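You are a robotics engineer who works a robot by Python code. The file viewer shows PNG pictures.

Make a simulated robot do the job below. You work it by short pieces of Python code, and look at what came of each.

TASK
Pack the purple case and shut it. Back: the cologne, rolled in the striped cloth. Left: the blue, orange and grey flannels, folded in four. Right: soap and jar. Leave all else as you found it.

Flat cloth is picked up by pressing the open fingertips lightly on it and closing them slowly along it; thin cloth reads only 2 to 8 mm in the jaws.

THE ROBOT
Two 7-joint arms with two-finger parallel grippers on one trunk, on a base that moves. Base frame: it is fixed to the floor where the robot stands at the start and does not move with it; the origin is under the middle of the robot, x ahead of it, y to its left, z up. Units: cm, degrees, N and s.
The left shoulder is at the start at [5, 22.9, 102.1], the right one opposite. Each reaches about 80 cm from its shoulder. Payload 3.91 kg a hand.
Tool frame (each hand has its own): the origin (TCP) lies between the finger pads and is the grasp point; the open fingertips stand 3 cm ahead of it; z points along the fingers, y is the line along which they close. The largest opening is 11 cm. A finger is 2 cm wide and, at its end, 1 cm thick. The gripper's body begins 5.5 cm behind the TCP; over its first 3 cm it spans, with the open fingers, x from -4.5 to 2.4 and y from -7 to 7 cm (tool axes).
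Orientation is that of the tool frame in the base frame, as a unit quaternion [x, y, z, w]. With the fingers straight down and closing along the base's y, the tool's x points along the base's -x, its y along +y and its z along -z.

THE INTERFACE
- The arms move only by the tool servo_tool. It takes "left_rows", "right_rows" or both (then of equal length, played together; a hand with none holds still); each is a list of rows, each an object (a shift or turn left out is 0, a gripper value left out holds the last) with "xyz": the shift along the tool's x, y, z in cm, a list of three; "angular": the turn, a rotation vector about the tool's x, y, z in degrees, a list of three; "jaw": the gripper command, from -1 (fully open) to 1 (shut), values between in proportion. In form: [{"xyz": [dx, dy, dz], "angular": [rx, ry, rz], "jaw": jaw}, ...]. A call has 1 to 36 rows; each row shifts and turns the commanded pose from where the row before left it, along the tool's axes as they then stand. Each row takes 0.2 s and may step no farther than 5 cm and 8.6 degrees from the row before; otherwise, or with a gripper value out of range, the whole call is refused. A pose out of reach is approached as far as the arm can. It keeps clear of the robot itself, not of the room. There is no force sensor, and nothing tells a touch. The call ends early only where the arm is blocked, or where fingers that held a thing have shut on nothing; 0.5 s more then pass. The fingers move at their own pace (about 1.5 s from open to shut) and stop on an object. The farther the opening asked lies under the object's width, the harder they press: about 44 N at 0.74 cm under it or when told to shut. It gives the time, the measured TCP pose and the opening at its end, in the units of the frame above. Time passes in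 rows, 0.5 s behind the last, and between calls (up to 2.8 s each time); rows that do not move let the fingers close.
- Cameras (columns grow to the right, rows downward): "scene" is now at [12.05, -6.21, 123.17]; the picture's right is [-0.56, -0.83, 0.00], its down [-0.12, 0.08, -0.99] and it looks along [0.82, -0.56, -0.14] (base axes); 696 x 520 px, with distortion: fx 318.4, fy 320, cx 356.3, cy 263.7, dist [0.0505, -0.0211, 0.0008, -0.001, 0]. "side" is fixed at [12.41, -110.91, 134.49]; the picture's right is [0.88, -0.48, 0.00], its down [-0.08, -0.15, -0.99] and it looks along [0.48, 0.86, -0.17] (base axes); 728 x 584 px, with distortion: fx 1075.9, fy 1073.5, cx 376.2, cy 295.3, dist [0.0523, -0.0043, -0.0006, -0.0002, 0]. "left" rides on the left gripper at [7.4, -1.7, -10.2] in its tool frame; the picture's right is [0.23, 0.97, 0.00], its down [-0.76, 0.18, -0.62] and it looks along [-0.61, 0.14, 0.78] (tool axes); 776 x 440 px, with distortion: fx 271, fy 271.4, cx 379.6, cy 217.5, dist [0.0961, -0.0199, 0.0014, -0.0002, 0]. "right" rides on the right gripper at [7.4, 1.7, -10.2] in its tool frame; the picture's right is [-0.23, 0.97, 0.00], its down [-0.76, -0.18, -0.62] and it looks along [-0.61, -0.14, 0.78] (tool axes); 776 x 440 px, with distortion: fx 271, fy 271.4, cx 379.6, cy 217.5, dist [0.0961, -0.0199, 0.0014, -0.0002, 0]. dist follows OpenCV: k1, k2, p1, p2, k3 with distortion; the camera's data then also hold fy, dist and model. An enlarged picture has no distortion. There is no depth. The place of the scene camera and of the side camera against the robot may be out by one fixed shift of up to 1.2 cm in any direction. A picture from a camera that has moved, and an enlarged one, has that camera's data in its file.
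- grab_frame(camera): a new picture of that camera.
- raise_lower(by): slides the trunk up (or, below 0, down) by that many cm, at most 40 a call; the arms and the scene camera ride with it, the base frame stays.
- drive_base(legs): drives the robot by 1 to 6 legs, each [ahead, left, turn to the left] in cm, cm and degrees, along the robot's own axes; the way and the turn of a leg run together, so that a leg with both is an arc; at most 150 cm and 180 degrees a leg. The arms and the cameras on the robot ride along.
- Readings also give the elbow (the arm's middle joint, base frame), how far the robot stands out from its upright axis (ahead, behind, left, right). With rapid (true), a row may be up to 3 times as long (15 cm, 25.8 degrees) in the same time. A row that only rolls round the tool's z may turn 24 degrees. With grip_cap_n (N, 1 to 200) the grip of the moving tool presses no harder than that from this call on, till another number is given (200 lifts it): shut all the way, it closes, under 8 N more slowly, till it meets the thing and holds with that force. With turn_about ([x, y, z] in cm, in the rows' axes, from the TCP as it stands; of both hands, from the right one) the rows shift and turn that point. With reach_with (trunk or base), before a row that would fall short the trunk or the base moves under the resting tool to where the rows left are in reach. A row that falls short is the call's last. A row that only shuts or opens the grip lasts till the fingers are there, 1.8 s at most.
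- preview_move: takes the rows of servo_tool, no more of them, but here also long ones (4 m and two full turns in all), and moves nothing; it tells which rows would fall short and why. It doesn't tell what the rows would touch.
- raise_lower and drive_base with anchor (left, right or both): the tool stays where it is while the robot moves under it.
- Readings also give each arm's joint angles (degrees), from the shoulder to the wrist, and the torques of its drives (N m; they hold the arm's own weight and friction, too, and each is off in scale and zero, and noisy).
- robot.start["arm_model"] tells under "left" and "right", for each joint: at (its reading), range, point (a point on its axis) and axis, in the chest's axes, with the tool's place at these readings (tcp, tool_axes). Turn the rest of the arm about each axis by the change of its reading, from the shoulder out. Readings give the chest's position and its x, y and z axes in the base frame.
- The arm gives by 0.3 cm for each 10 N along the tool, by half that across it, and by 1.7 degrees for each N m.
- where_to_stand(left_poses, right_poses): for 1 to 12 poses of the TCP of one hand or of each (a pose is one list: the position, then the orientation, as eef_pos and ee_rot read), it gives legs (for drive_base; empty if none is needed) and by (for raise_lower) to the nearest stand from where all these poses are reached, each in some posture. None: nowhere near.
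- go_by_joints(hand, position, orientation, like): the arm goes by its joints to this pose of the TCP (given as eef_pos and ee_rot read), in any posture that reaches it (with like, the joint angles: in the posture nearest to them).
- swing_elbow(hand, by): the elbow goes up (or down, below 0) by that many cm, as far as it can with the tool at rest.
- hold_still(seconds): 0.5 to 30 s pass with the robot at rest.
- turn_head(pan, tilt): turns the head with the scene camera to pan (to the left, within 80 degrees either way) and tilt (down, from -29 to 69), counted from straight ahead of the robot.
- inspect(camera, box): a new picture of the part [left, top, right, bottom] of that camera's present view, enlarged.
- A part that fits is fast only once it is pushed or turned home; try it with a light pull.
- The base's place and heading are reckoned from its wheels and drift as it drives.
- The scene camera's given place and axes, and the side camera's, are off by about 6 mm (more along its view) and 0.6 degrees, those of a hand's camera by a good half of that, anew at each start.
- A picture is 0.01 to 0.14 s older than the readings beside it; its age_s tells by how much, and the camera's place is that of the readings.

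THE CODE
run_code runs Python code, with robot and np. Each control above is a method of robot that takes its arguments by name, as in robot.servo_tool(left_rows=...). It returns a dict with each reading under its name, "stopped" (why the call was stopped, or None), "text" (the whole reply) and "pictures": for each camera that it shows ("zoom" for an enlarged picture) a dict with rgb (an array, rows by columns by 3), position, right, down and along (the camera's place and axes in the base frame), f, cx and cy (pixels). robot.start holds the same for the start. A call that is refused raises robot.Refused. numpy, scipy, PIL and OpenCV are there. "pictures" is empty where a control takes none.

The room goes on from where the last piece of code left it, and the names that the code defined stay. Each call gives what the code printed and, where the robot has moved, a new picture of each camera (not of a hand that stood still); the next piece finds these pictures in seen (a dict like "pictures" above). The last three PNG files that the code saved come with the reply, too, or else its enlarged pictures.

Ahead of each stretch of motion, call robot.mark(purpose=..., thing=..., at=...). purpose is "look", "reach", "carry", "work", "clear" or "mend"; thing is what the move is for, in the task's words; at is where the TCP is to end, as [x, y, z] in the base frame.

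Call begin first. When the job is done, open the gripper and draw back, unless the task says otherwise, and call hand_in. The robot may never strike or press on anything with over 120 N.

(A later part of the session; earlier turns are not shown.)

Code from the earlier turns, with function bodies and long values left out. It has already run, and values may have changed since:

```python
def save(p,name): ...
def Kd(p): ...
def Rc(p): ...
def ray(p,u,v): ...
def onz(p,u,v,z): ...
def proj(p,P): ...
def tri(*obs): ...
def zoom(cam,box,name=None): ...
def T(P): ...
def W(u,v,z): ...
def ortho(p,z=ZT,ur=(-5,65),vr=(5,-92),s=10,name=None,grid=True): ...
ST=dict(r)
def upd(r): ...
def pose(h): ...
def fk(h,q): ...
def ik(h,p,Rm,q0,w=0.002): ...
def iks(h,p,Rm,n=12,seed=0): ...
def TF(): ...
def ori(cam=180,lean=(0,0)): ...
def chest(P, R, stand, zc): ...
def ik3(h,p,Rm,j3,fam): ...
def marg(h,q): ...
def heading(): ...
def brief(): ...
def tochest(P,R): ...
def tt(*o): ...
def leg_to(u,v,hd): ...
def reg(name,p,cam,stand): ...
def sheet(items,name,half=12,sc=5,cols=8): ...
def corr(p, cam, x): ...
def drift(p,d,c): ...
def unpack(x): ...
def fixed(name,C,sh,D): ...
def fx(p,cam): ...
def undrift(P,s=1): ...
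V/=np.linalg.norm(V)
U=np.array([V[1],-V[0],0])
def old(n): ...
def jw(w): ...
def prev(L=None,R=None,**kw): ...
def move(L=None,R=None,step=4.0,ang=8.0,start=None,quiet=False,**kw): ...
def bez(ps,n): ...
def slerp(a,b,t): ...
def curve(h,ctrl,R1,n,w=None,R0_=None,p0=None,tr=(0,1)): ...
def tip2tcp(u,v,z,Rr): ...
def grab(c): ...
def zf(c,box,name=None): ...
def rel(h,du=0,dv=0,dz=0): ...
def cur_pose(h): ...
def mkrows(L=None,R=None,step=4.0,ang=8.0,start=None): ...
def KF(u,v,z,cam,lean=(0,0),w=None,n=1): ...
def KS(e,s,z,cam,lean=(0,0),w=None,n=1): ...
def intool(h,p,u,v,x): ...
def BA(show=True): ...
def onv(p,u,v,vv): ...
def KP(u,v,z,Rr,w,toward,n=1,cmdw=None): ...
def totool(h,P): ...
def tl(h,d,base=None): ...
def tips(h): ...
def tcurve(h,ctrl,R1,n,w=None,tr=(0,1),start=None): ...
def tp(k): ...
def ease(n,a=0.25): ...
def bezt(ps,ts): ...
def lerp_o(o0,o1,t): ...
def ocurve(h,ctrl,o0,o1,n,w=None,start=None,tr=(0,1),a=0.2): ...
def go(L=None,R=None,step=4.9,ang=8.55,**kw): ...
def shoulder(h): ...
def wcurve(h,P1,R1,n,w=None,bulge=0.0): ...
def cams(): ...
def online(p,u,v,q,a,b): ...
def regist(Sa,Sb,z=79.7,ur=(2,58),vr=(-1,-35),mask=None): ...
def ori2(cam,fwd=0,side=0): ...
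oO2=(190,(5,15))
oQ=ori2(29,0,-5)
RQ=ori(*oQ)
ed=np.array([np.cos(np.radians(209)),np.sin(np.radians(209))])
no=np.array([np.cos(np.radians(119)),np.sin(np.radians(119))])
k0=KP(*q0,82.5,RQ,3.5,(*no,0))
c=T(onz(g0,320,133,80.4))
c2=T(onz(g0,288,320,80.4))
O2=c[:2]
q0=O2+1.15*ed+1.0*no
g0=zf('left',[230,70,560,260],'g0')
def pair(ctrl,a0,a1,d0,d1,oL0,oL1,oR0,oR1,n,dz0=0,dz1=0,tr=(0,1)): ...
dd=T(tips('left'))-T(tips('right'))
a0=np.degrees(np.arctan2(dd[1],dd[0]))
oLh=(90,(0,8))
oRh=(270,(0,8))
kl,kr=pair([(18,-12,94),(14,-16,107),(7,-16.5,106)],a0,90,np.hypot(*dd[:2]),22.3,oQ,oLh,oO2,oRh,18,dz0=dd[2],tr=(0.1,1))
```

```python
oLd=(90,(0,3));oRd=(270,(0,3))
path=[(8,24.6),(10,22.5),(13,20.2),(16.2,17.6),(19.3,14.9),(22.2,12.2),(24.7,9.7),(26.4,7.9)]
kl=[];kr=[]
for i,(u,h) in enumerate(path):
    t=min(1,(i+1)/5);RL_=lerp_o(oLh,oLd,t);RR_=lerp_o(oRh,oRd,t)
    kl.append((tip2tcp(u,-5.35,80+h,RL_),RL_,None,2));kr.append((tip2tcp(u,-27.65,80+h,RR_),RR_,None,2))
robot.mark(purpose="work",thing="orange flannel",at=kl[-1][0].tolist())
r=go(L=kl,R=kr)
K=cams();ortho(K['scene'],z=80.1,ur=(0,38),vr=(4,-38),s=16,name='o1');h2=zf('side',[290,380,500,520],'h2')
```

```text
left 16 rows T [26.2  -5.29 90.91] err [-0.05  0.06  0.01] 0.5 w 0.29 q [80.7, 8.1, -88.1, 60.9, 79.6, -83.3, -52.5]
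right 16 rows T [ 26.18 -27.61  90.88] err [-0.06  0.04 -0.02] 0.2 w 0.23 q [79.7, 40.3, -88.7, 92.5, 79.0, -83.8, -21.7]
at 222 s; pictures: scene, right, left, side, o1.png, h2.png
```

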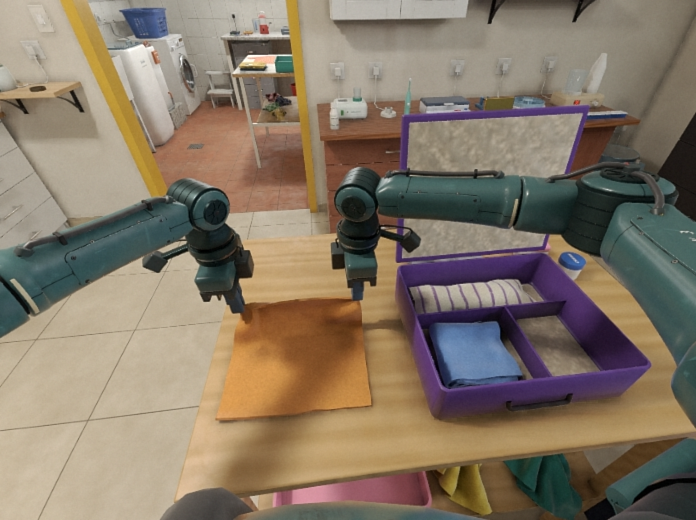

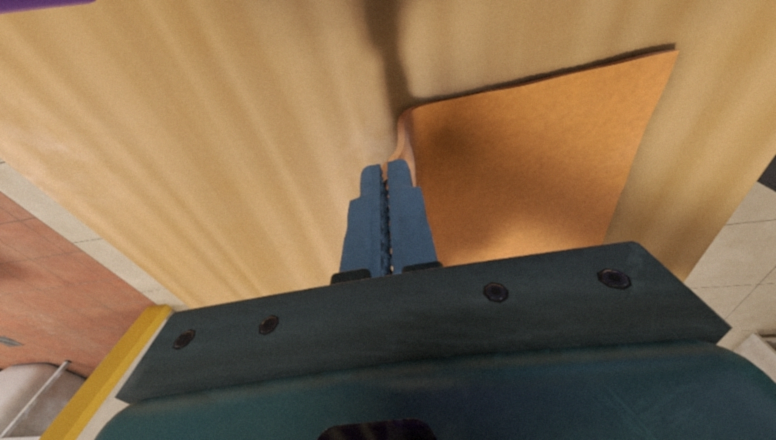

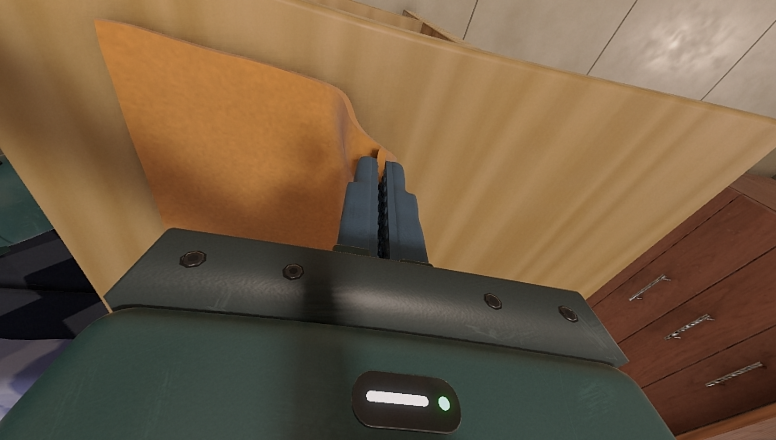

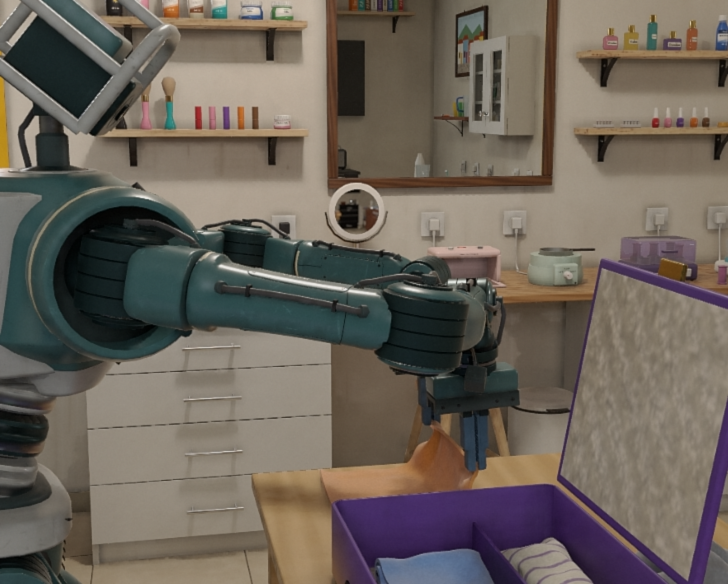

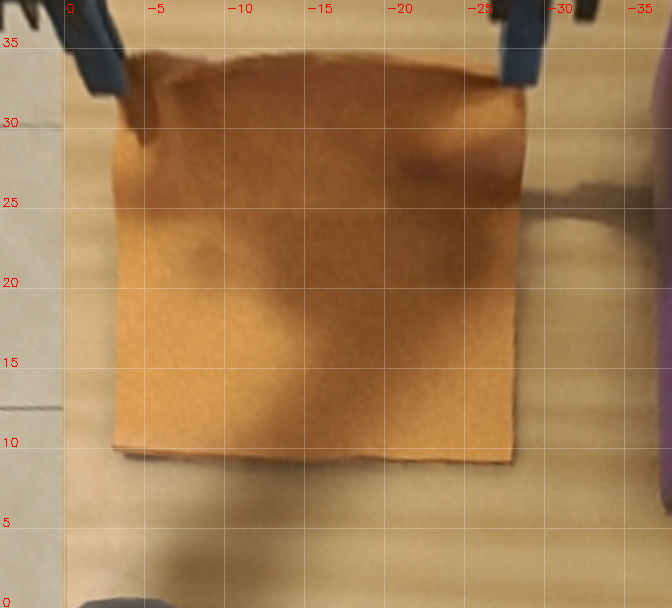

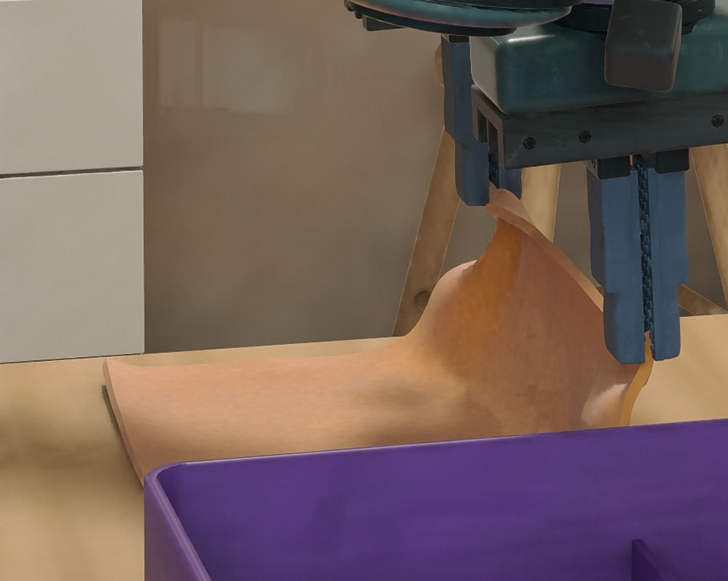

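```python
oLf=(88,(-2,38));oRf=(268,(-2,38))
path=[(23.5,9.2),(20,9.3),(16.4,7.8),(13.2,5.0),(10.8,2.4)]
kl=[];kr=[]
for i,(u,h) in enumerate(path):
    t=(i+1)/5;RL_=lerp_o(oLd,oLf,t);RR_=lerp_o(oRd,oRf,t)
    kl.append((tip2tcp(u+0.4*t,-5.35+0.85*t,80.15+h,RL_),RL_,None,3));kr.append((tip2tcp(u-0.4*t,-27.65+0.75*t,80+h,RR_),RR_,None,3))
robot.mark(purpose="work",thing="orange flannel",at=kl[-1][0].tolist())
r=go(L=kl,R=kr)
h1=zf('scene',[195,310,395,460],'h1');g0=zf('left',[250,40,530,240],'g0');g1=zf('right',[250,40,530,240],'g1')
```

```text
left 15 rows T [ 9.3  -4.43 84.87] err [-0.06  0.01 -0.04] 0.3 w 0.26 q [66.0, 38.2, -102.6, 124.7, 19.7, -71.9, -6.2]
right 15 rows T [  8.45 -26.83  84.78] err [-0.11  0.01  0.02] 0.3 w 0.23 q [65.8, 34.3, -110.4, 133.8, 20.3, -102.7, 32.8]
at 226 s; pictures: scene, right, left, side, h1.png, g0.png, g1.png
```

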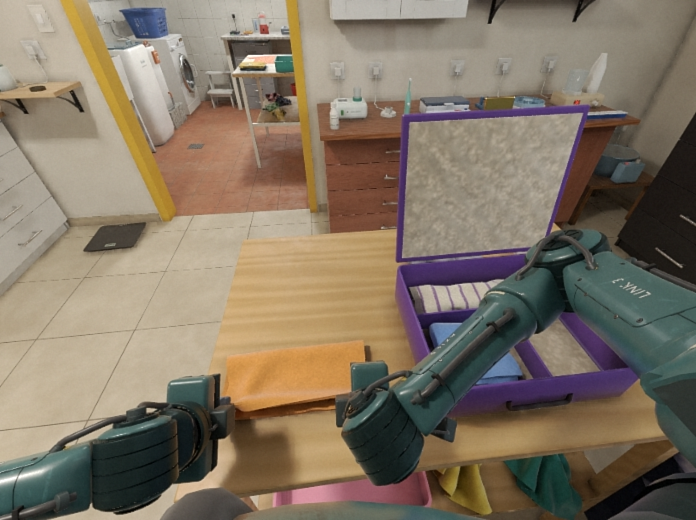

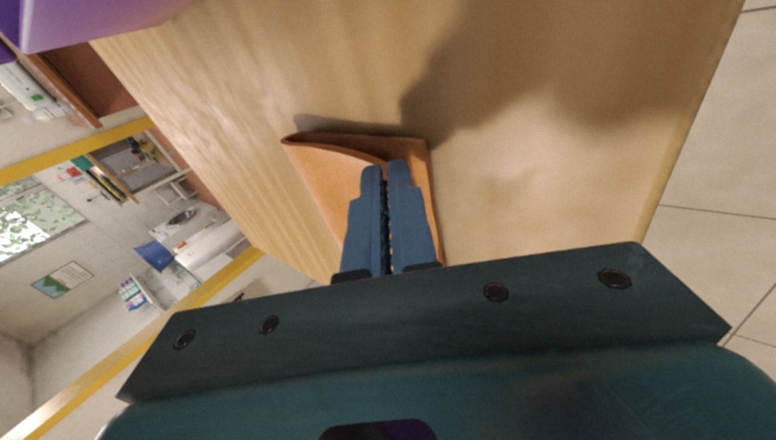

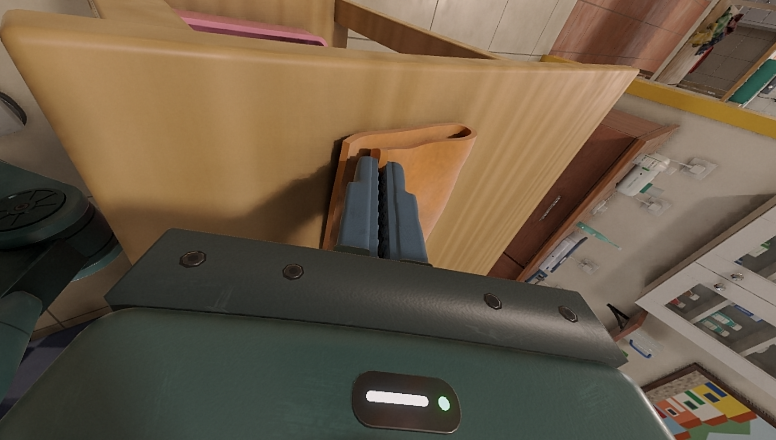

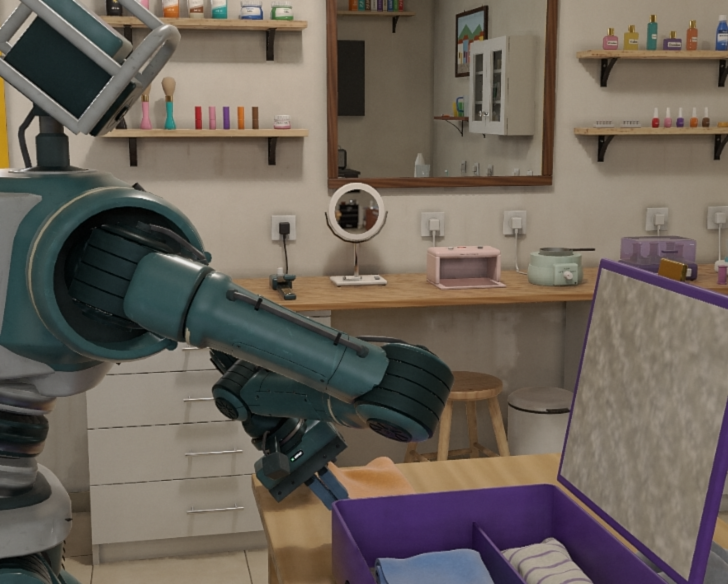

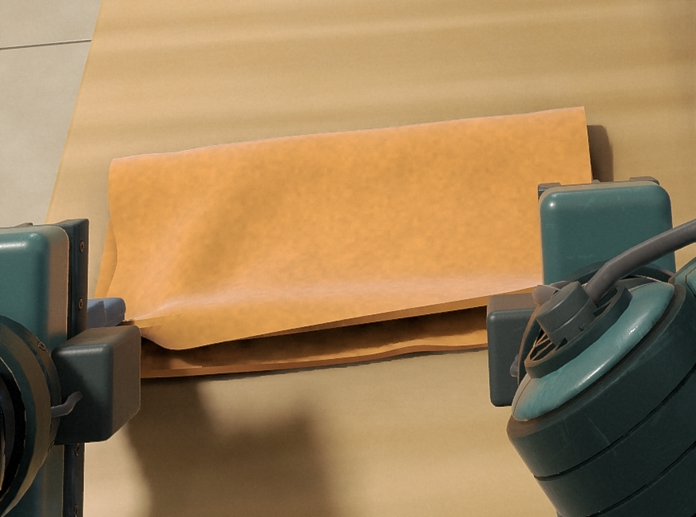

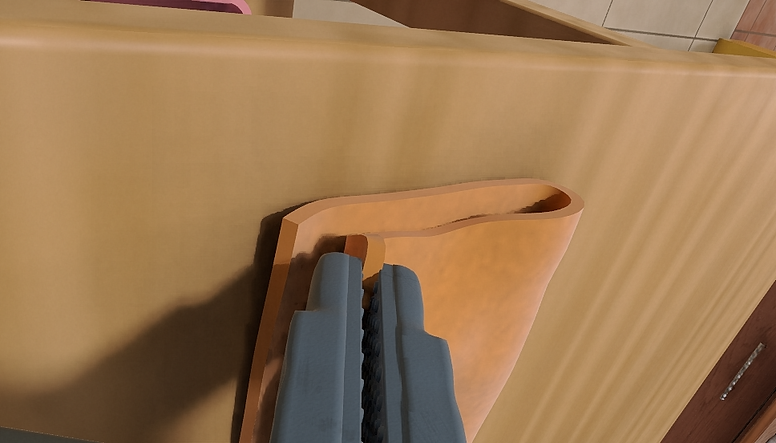

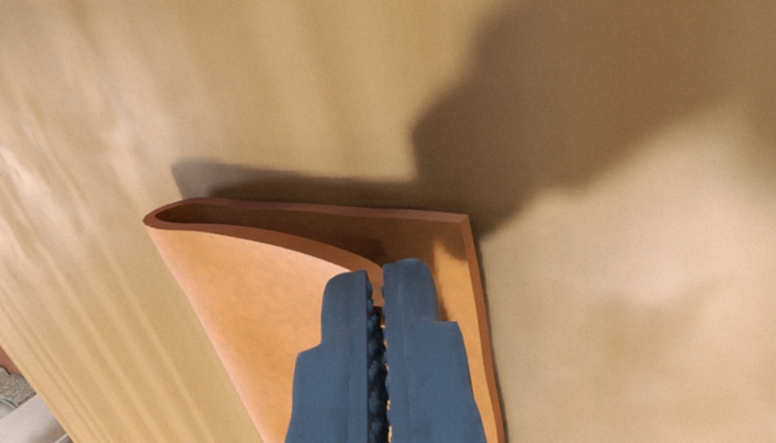

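```python
cl=T(onz(g0,290,222,80.5));cr=T(onz(g1,466,220,80.3));print(cl,cr,T(tips('left')),T(tips('right')))
kl=[KF(cl[0]+1.3,cl[1]-1.2,82.0,*oLf,n=2),KF(cl[0]+1.3,cl[1]-1.2,82.2,*oLf,w=1.5,n=3),KF(cl[0]-1.5,cl[1]-1.2,82.6,*oLf,w=1.5,n=3)]
kr=[KF(cr[0]+1.1,cr[1]+1.1,81.8,*oRf,n=2),KF(cr[0]+1.1,cr[1]+1.1,82.0,*oRf,w=1.5,n=3),KF(cr[0]-1.5,cr[1]+1.1,82.5,*oRf,w=1.5,n=3)]
robot.mark(purpose="clear",thing="orange flannel",at=kl[-1][0].tolist())
kl+=ocurve('left',[(6,-2,89),(9,8,94),(12,14,96)],oLf,(80,(-60,20)),13,w=3,start=kl[-1])
kr+=ocurve('right',[(6,-27,89),(11,-27,94),(15,-24,95)],oRf,(181,(0,0)),13,w=4,start=kr[-1])
r=go(L=kl,R=kr)
K=cams();h1=zf('scene',[195,310,395,460],'h1');g1=zf('right',[250,0,650,230],'g1');ortho(K['scene'],z=80.6,ur=(3,30),vr=(2,-34),s=20,name='o1');
```

```text
[10.16 -3.45 80.5 ] [  9.06 -28.01  80.3 ] [11.2  -4.5  82.55] [ 10.4 -26.9  82.4]
left 28 rows T [11.44 14.89 98.82] err [-0.05  0.01  0.  ] 0.2 w 3.02 q [90.1, 62.0, -91.1, 101.1, 101.9, -73.1, -78.3]
right 28 rows T [ 14.98 -24.01  98.01] err [-0.02 -0.01  0.01] 0.1 w 4.03 q [74.5, 37.4, -72.2, 113.2, 81.8, -102.3, 87.5]
at 233 s; pictures: scene, right, left, side, h1.png, g1.png, o1.png
```

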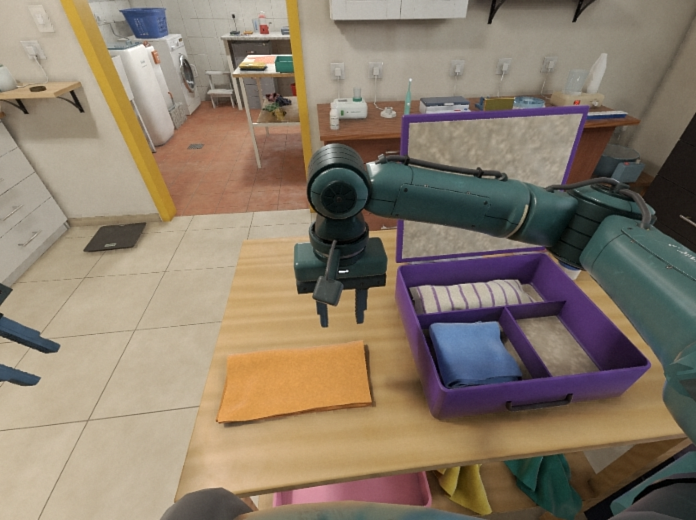

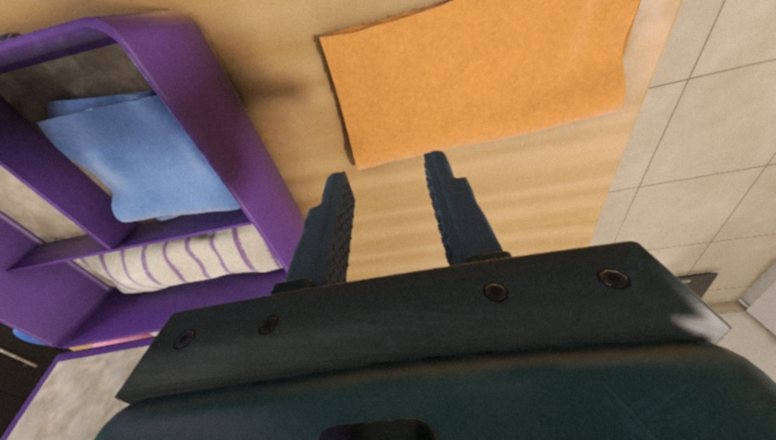

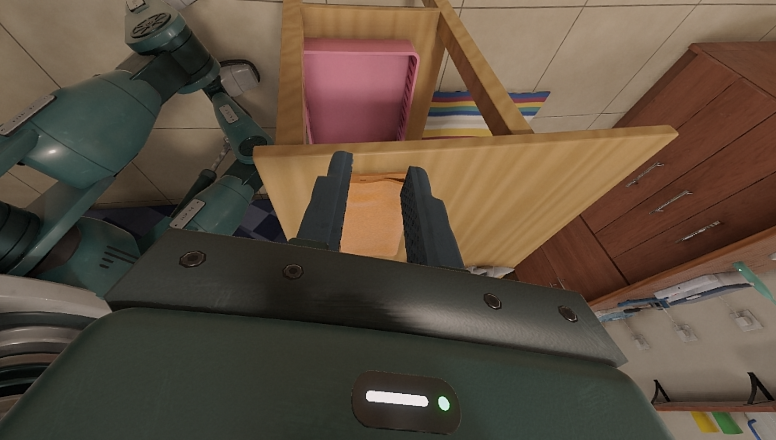

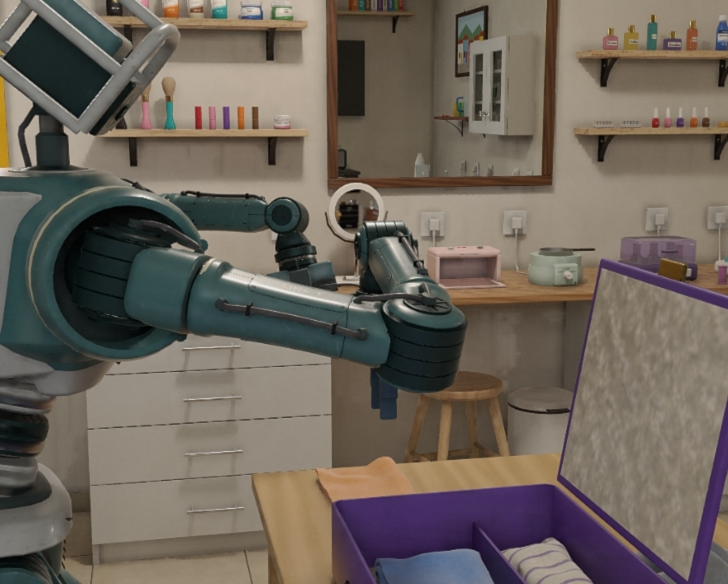

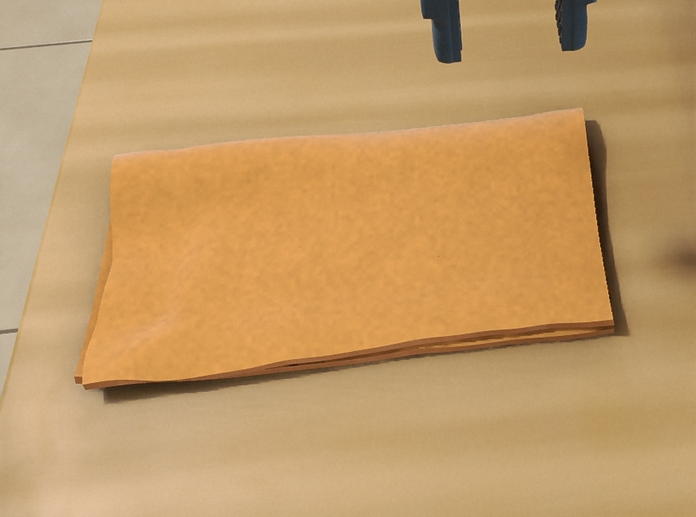

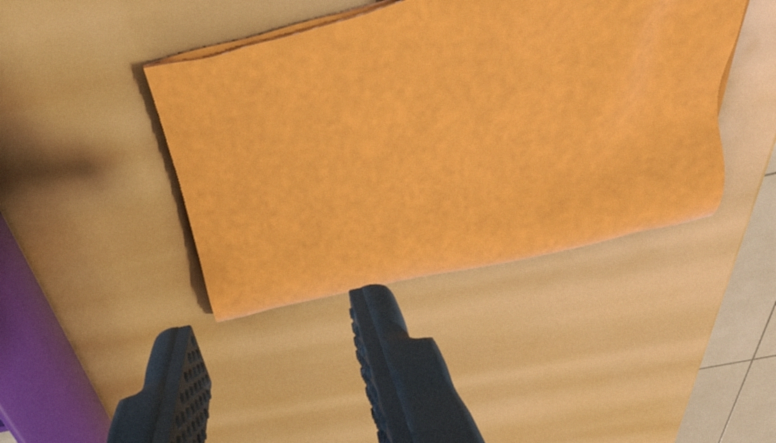

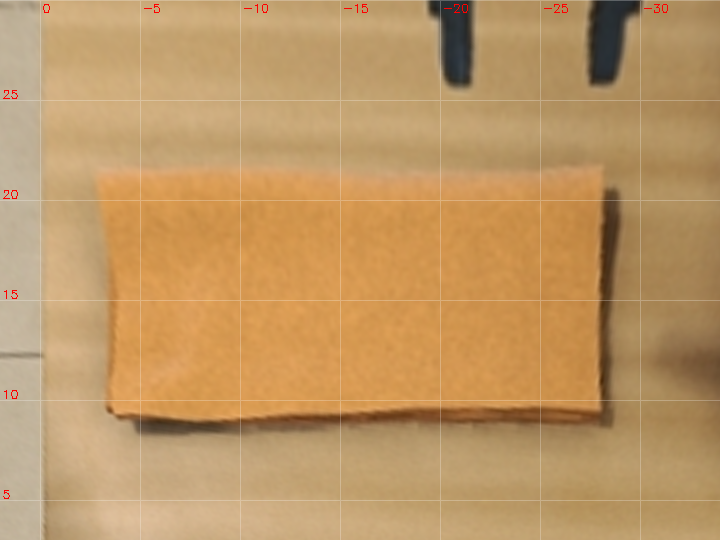

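```python
hb=zf('scene',[400,280,580,415],'hb');gb=zf('right',[10,60,290,250],'gb');sb=zf('side',[360,520,510,584],'sb')
```

```text
at 233 s; pictures: hb.png, gb.png, sb.png
```

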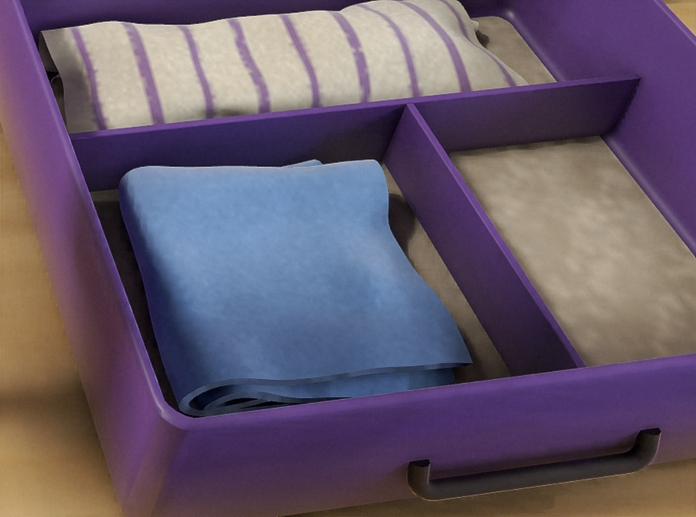

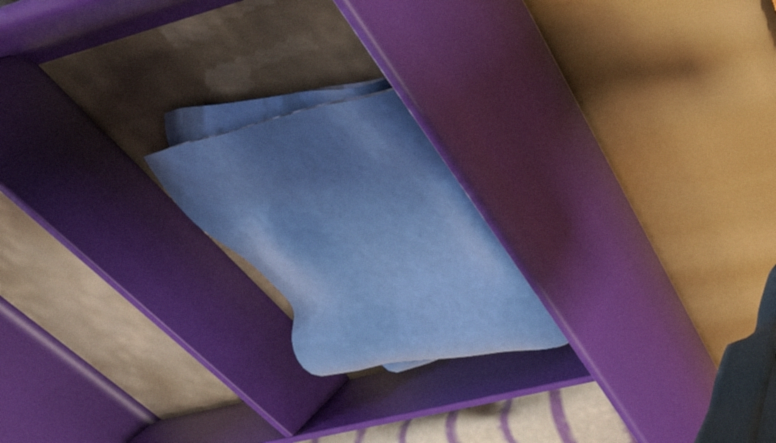

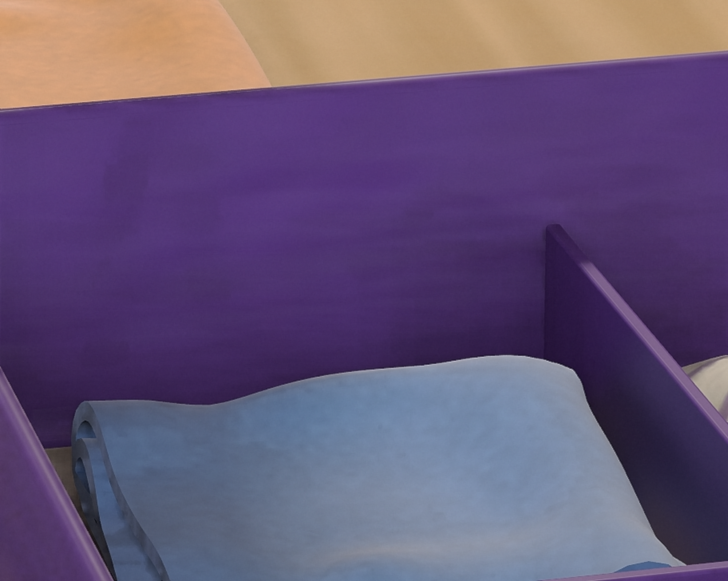

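```python
print(tt((hb,471,363),(gb,146,156)),tt((hb,376,160),(gb,318,376)),tt((hb,195,385),(sb,88,401)),tt((hb,135,168),(sb,565,366)))
oP=(180,(-90,9));Rp=ori(*oP)
k0=KP(15.3,-2.6,82.0,Rp,4.0,(0,1,0))
kr=tcurve('right',[(15.2,-8,93),T(tp(k0))],Rp,8,w=4.0)
kr+=[KP(15.3,-2.6,80.7,Rp,4.0,(0,1,0),n=1),KP(15.3,-2.6,79.7,Rp,4.0,(0,1,0),n=2)]
robot.mark(purpose="reach",thing="orange flannel",at=kr[-1][0].tolist())
r=go(R=kr)
g1=zf('right',[270,60,510,240],'g1')
```

```text
(array([ 10.38, -53.84,  82.57]), array([0.17, 0.17])) (array([ 20.62, -53.74,  84.08]), array([0.15, 0.15])) (array([ 10.36, -41.2 ,  82.87]), array([0.08, 0.08])) (array([ 21.9 , -42.02,  83.16]), array([0.11, 0.11]))
right 11 rows T [15.27 -4.04 83.16] err [-0.03  0.07  0.18] 0.3 w 4.03 q [69.8, -6.8, -89.8, 59.0, 70.4, -91.0, 82.5]
at 235 s; pictures: scene, right, side, g1.png
```

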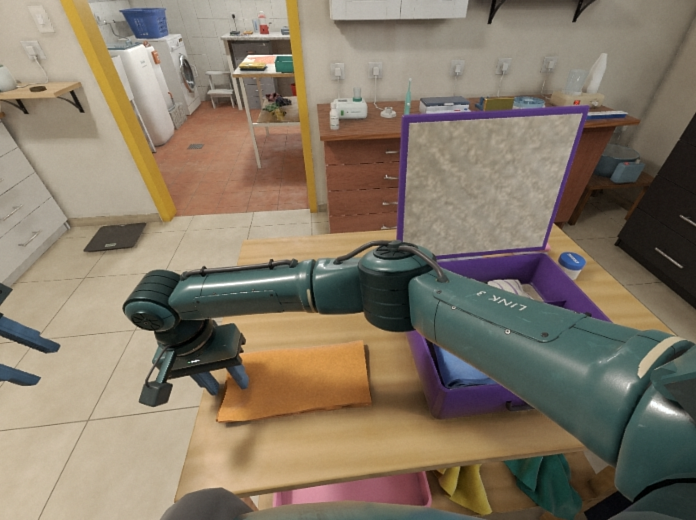

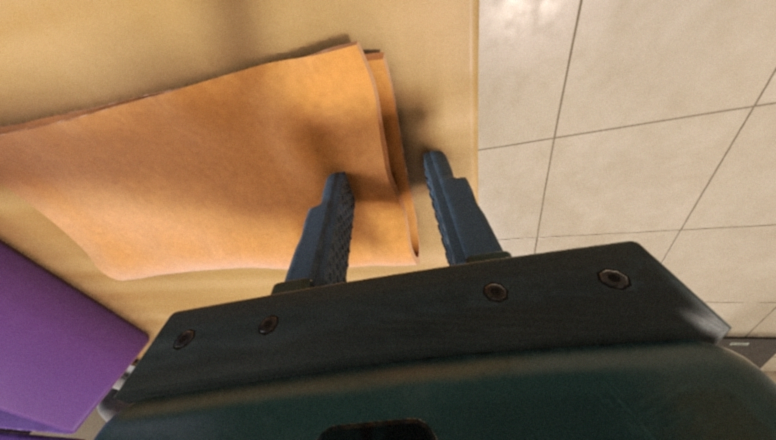

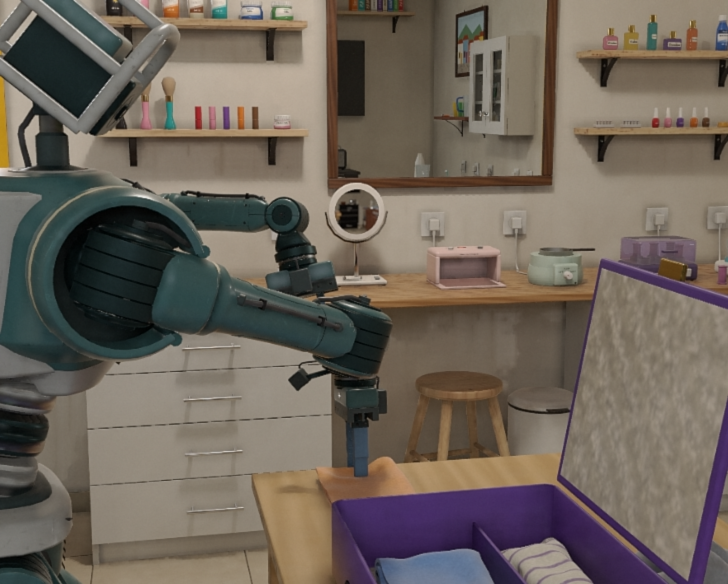

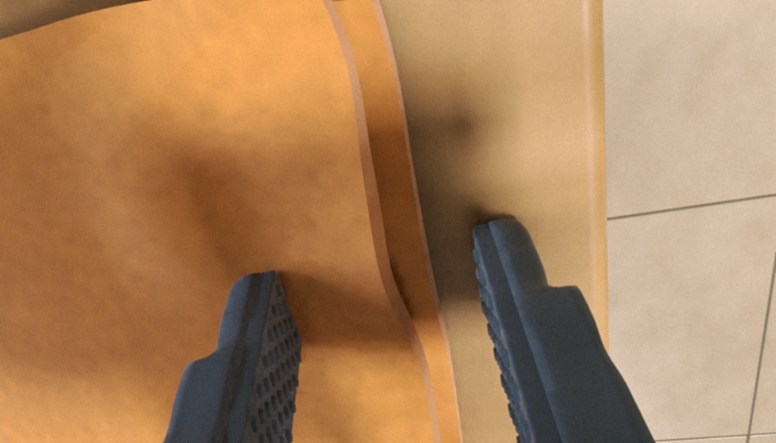

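```python
kr=[KP(15.3,-2.6,79.62,Rp,4.0,(0,1,0),n=1),KP(15.3,-6.1,79.75,Rp,0.0,(0,1,0),n=8),(None,None,0,2)]
r=go(R=kr,grip_cap_n=35)
g1=zf('right',[270,60,510,240],'g1')
if 0.45<ST['right_grip_width']<1.0:
    oC=(180,(80,17))
    kr=ocurve('right',[(15.3,-8,92),(15.3,-17,108),(15,-26,116),(15,-44,116),(15,-52,112.5)],oP,oC,24)
    robot.mark(purpose="carry",thing="orange flannel",at=kr[-1][0].tolist())
    r=go(R=kr)
    h1=zf('scene',[420,150,680,400],'h1');h2=zf('side',[250,220,680,565],'h2')
```

```text
right 11 rows T [15.16 -5.31 83.28] err [-0.14  0.32  0.57] 0.5 w 0.52 q [70.6, -3.7, -91.0, 63.7, 71.6, -90.5, 84.1]
right 24 rows T [ 14.88 -52.83 115.46] err [0.03 0.03 0.09] 0.2 w 0.47 q [93.9, 91.5, -61.5, 111.5, 114.7, -106.8, 43.7]
at 244 s; pictures: scene, right, side, g1.png, h1.png, h2.png
```

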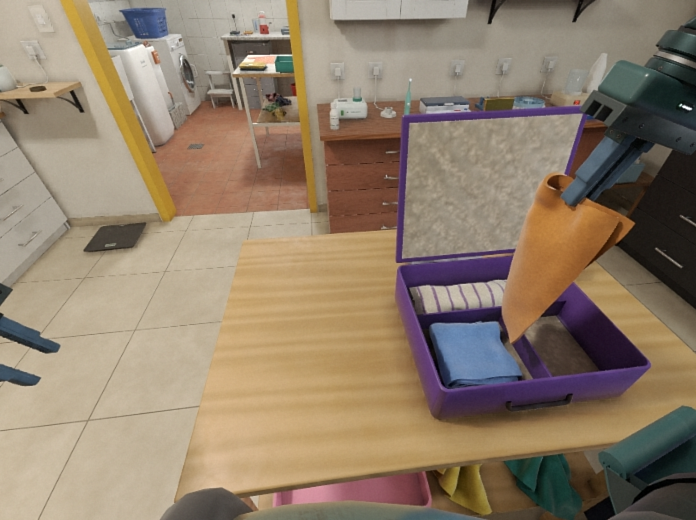

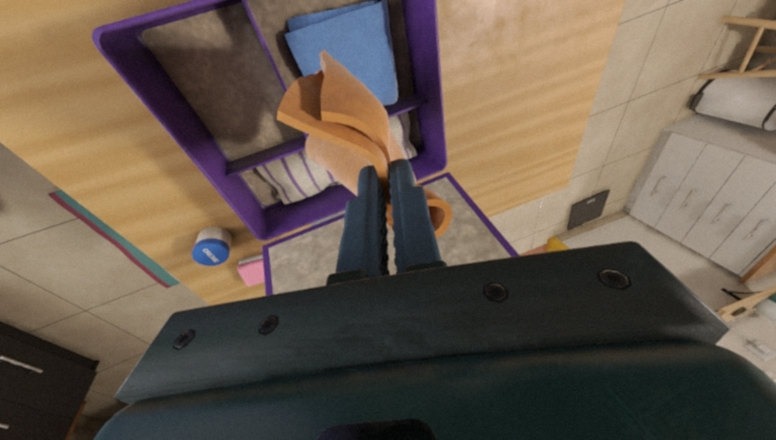

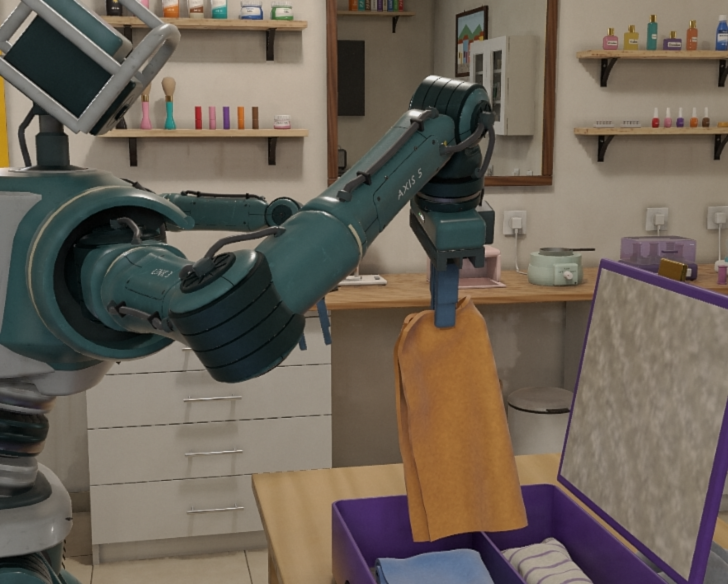

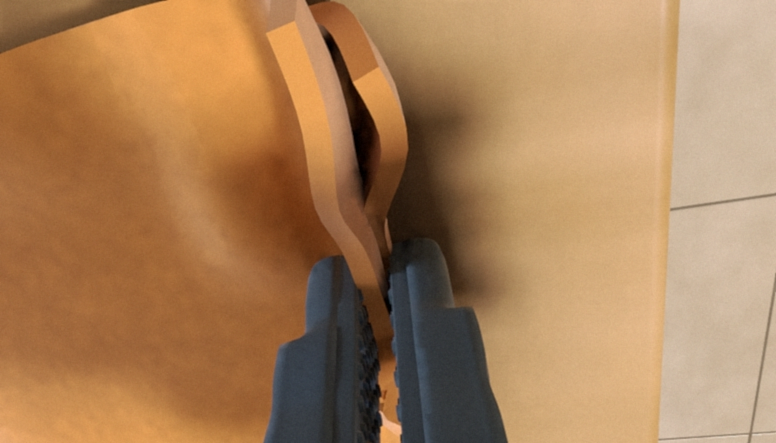

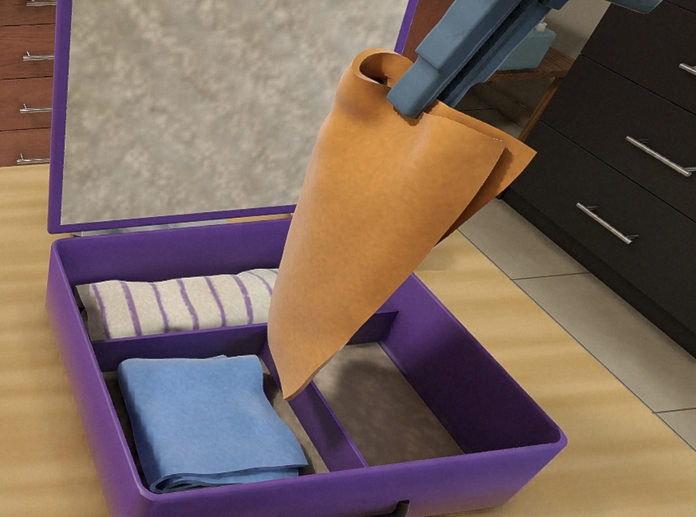

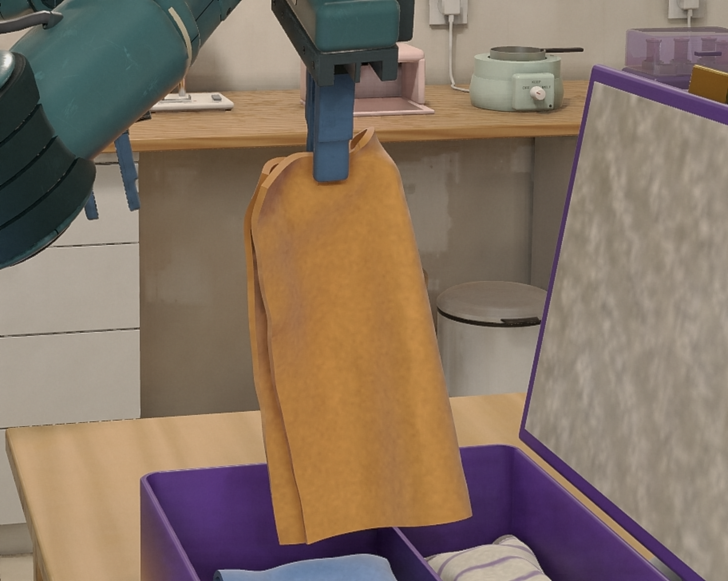

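```python
h1=zf('scene',[450,250,610,370],'h1');h2=zf('side',[380,448,550,584],'h2')
```

```text
at 244 s; pictures: h1.png, h2.png
```

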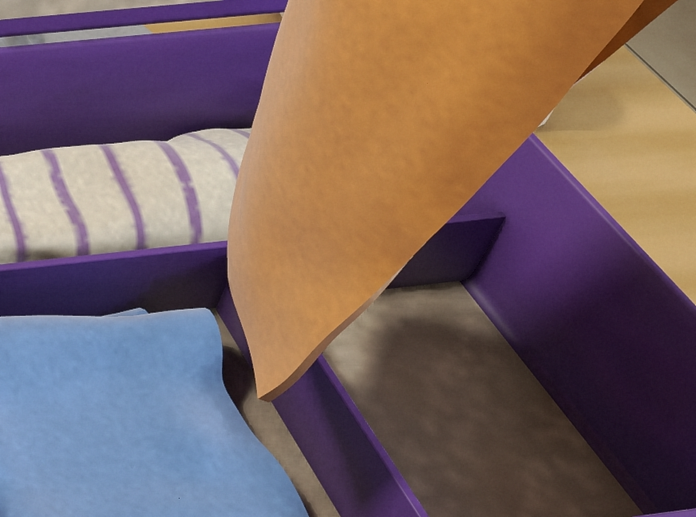

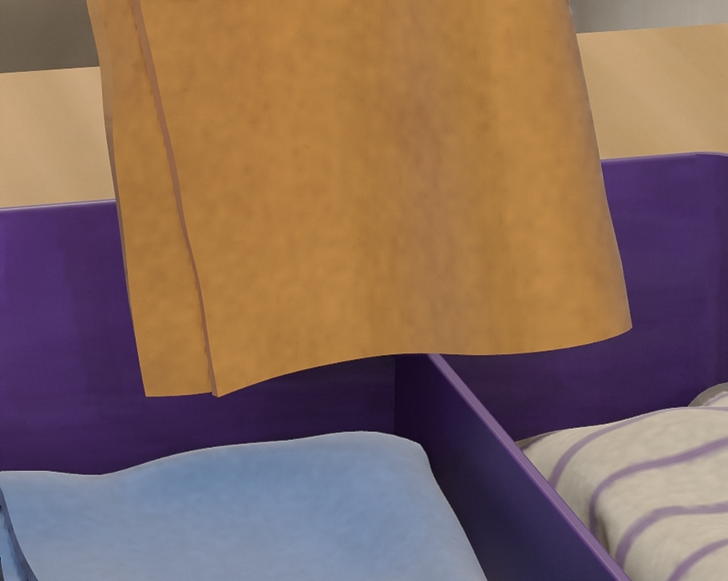

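```python
print(tt((h1,262,398),(h2,146,396)),onv(h2,216,396,-51.5),[onv(h2,632,327,v) for v in(-51,-53,-55)],proj(h1,[W(*onv(h2,632,327,v)) for v in(-51,-53,-55)]),T(tips('right')))
```

```text
(array([ 12.33, -50.62,  88.84]), array([0.19, 0.19])) [ 13.73 -51.5   88.98] [array([ 24.69, -51.  ,  89.71]), array([ 23.95, -53.  ,  90.57]), array([ 23.21, -55.  ,  91.42])] [[142.89 154.27]
 [199.76 148.12]
 [258.45 141.78]] [ 15.  -52.  112.5]
at 244 s; pictures: none, as the robot has not moved
```

```python
oD=ori2(180,-8,-15);print(oD)
kr=ocurve('right',[(15.2,-53.5,111),(15.2,-53.8,107.8)],oC,oD,8)
r=go(R=kr)
h1=zf('scene',[450,260,610,380],'h1');h2=zf('side',[340,400,570,584],'h2');g1=zf('right',[200,0,500,200],'g1')
```

```text
(180, (118.07248693585296, 17.0))
right 8 rows T [ 15.7  -54.5  110.63] err [ 0.08  0.07 -0.04] 0.3 w 0.47 q [87.7, 90.0, -66.1, 105.6, 114.3, -108.7, 38.4]
at 247 s; pictures: scene, right, side, h1.png, h2.png, g1.png
```

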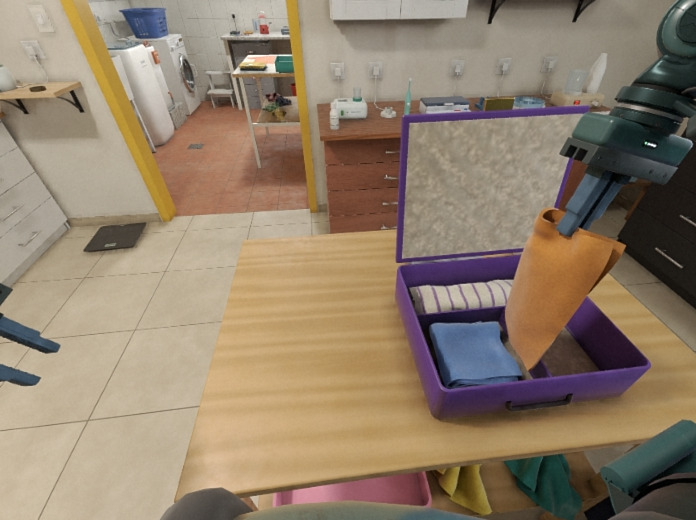

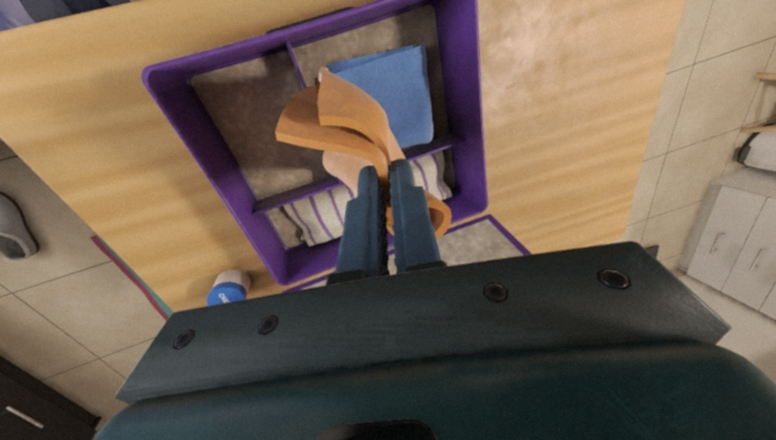

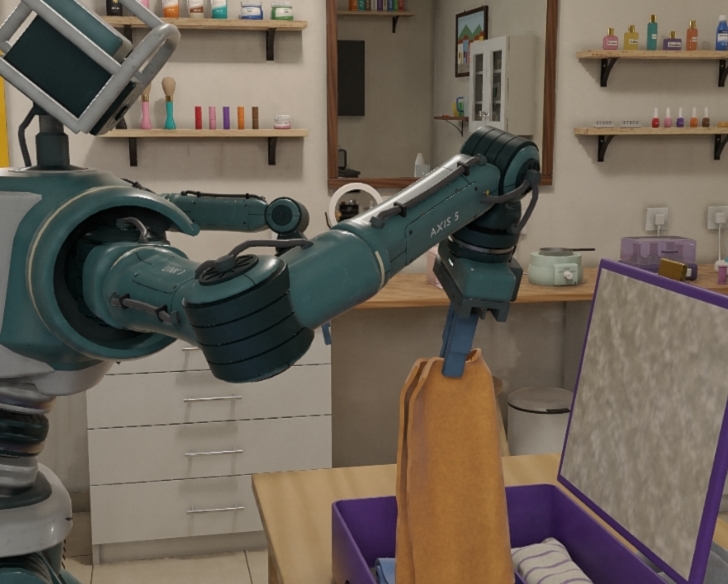

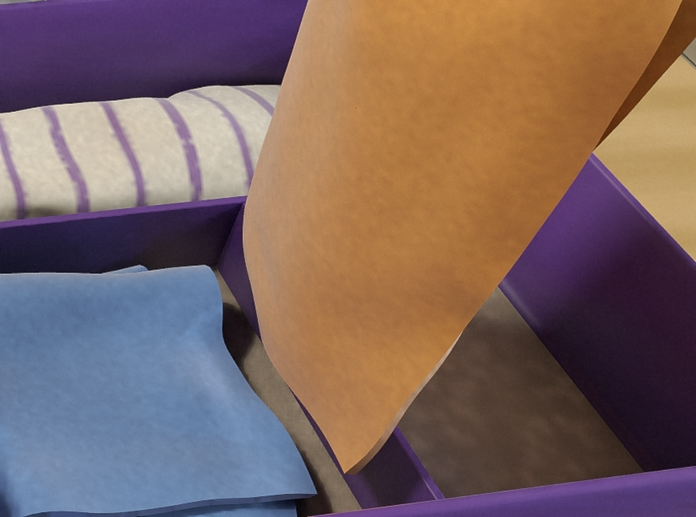

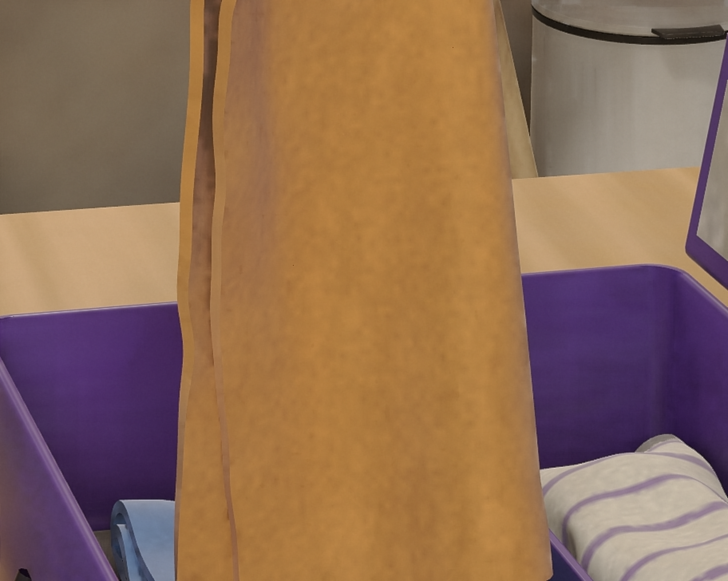

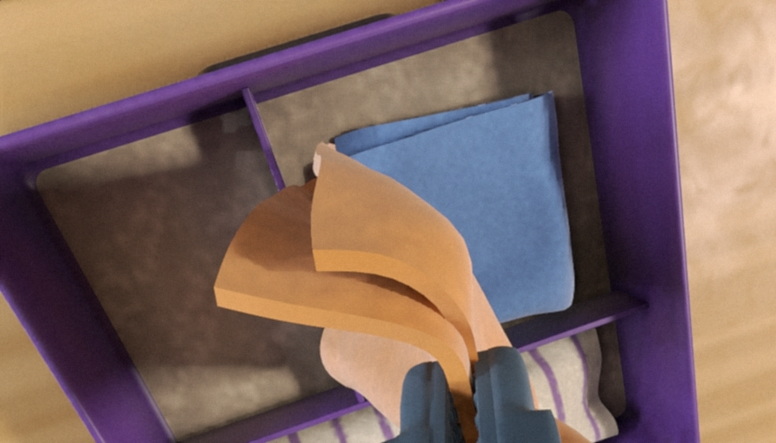

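```python
print(tt((h1,350,472),(g1,328,146)),[onv(h2,551,572,v) for v in(-54,-56)],[T(onz(h1,245,225,z)) for z in(85.5,86.5)],[T(onz(g1,321,345,z)) for z in(85.5,88)])
oD2=ori2(180,-3,-13)
path=[(15.0,-52.6,107.2),(15.0,-52.0,106.0),(15.0,-50.6,104.4),(15,-48.4,102.3),(15,-45.6,99.8),(15,-42.8,97.3),(15,-40.3,95),(15,-38.2,93.2)]
kr=[]
for i,c in enumerate(path):
    Rr=lerp_o(oD,oD2,max(0,(i-1)/6));kr.append((tip2tcp(*c,Rr),Rr,None,2))
robot.mark(purpose="work",thing="orange flannel",at=kr[-1][0].tolist())
r=go(R=kr)
h1=zf('scene',[390,270,590,420],'h1');g1=zf('right',[120,0,520,260],'g1')
```

```text
(array([  9.56, -54.12,  84.9 ]), array([0.18, 0.18])) [array([ 22.27, -54.  ,  84.8 ]), array([ 21.55, -56.  ,  85.77])] [array([ 21.35, -55.34,  85.5 ]), array([ 20.55, -54.64,  86.5 ])] [array([ 18.66, -57.95,  85.5 ]), array([ 18.03, -57.82,  88.  ])]
right 16 rows T [ 15.09 -38.77  96.11] err [-0.07  0.1  -0.01] 0.4 w 0.47 q [77.9, 74.8, -81.7, 122.8, 94.6, -78.6, 62.2]
at 250 s; pictures: scene, right, side, h1.png, g1.png
```

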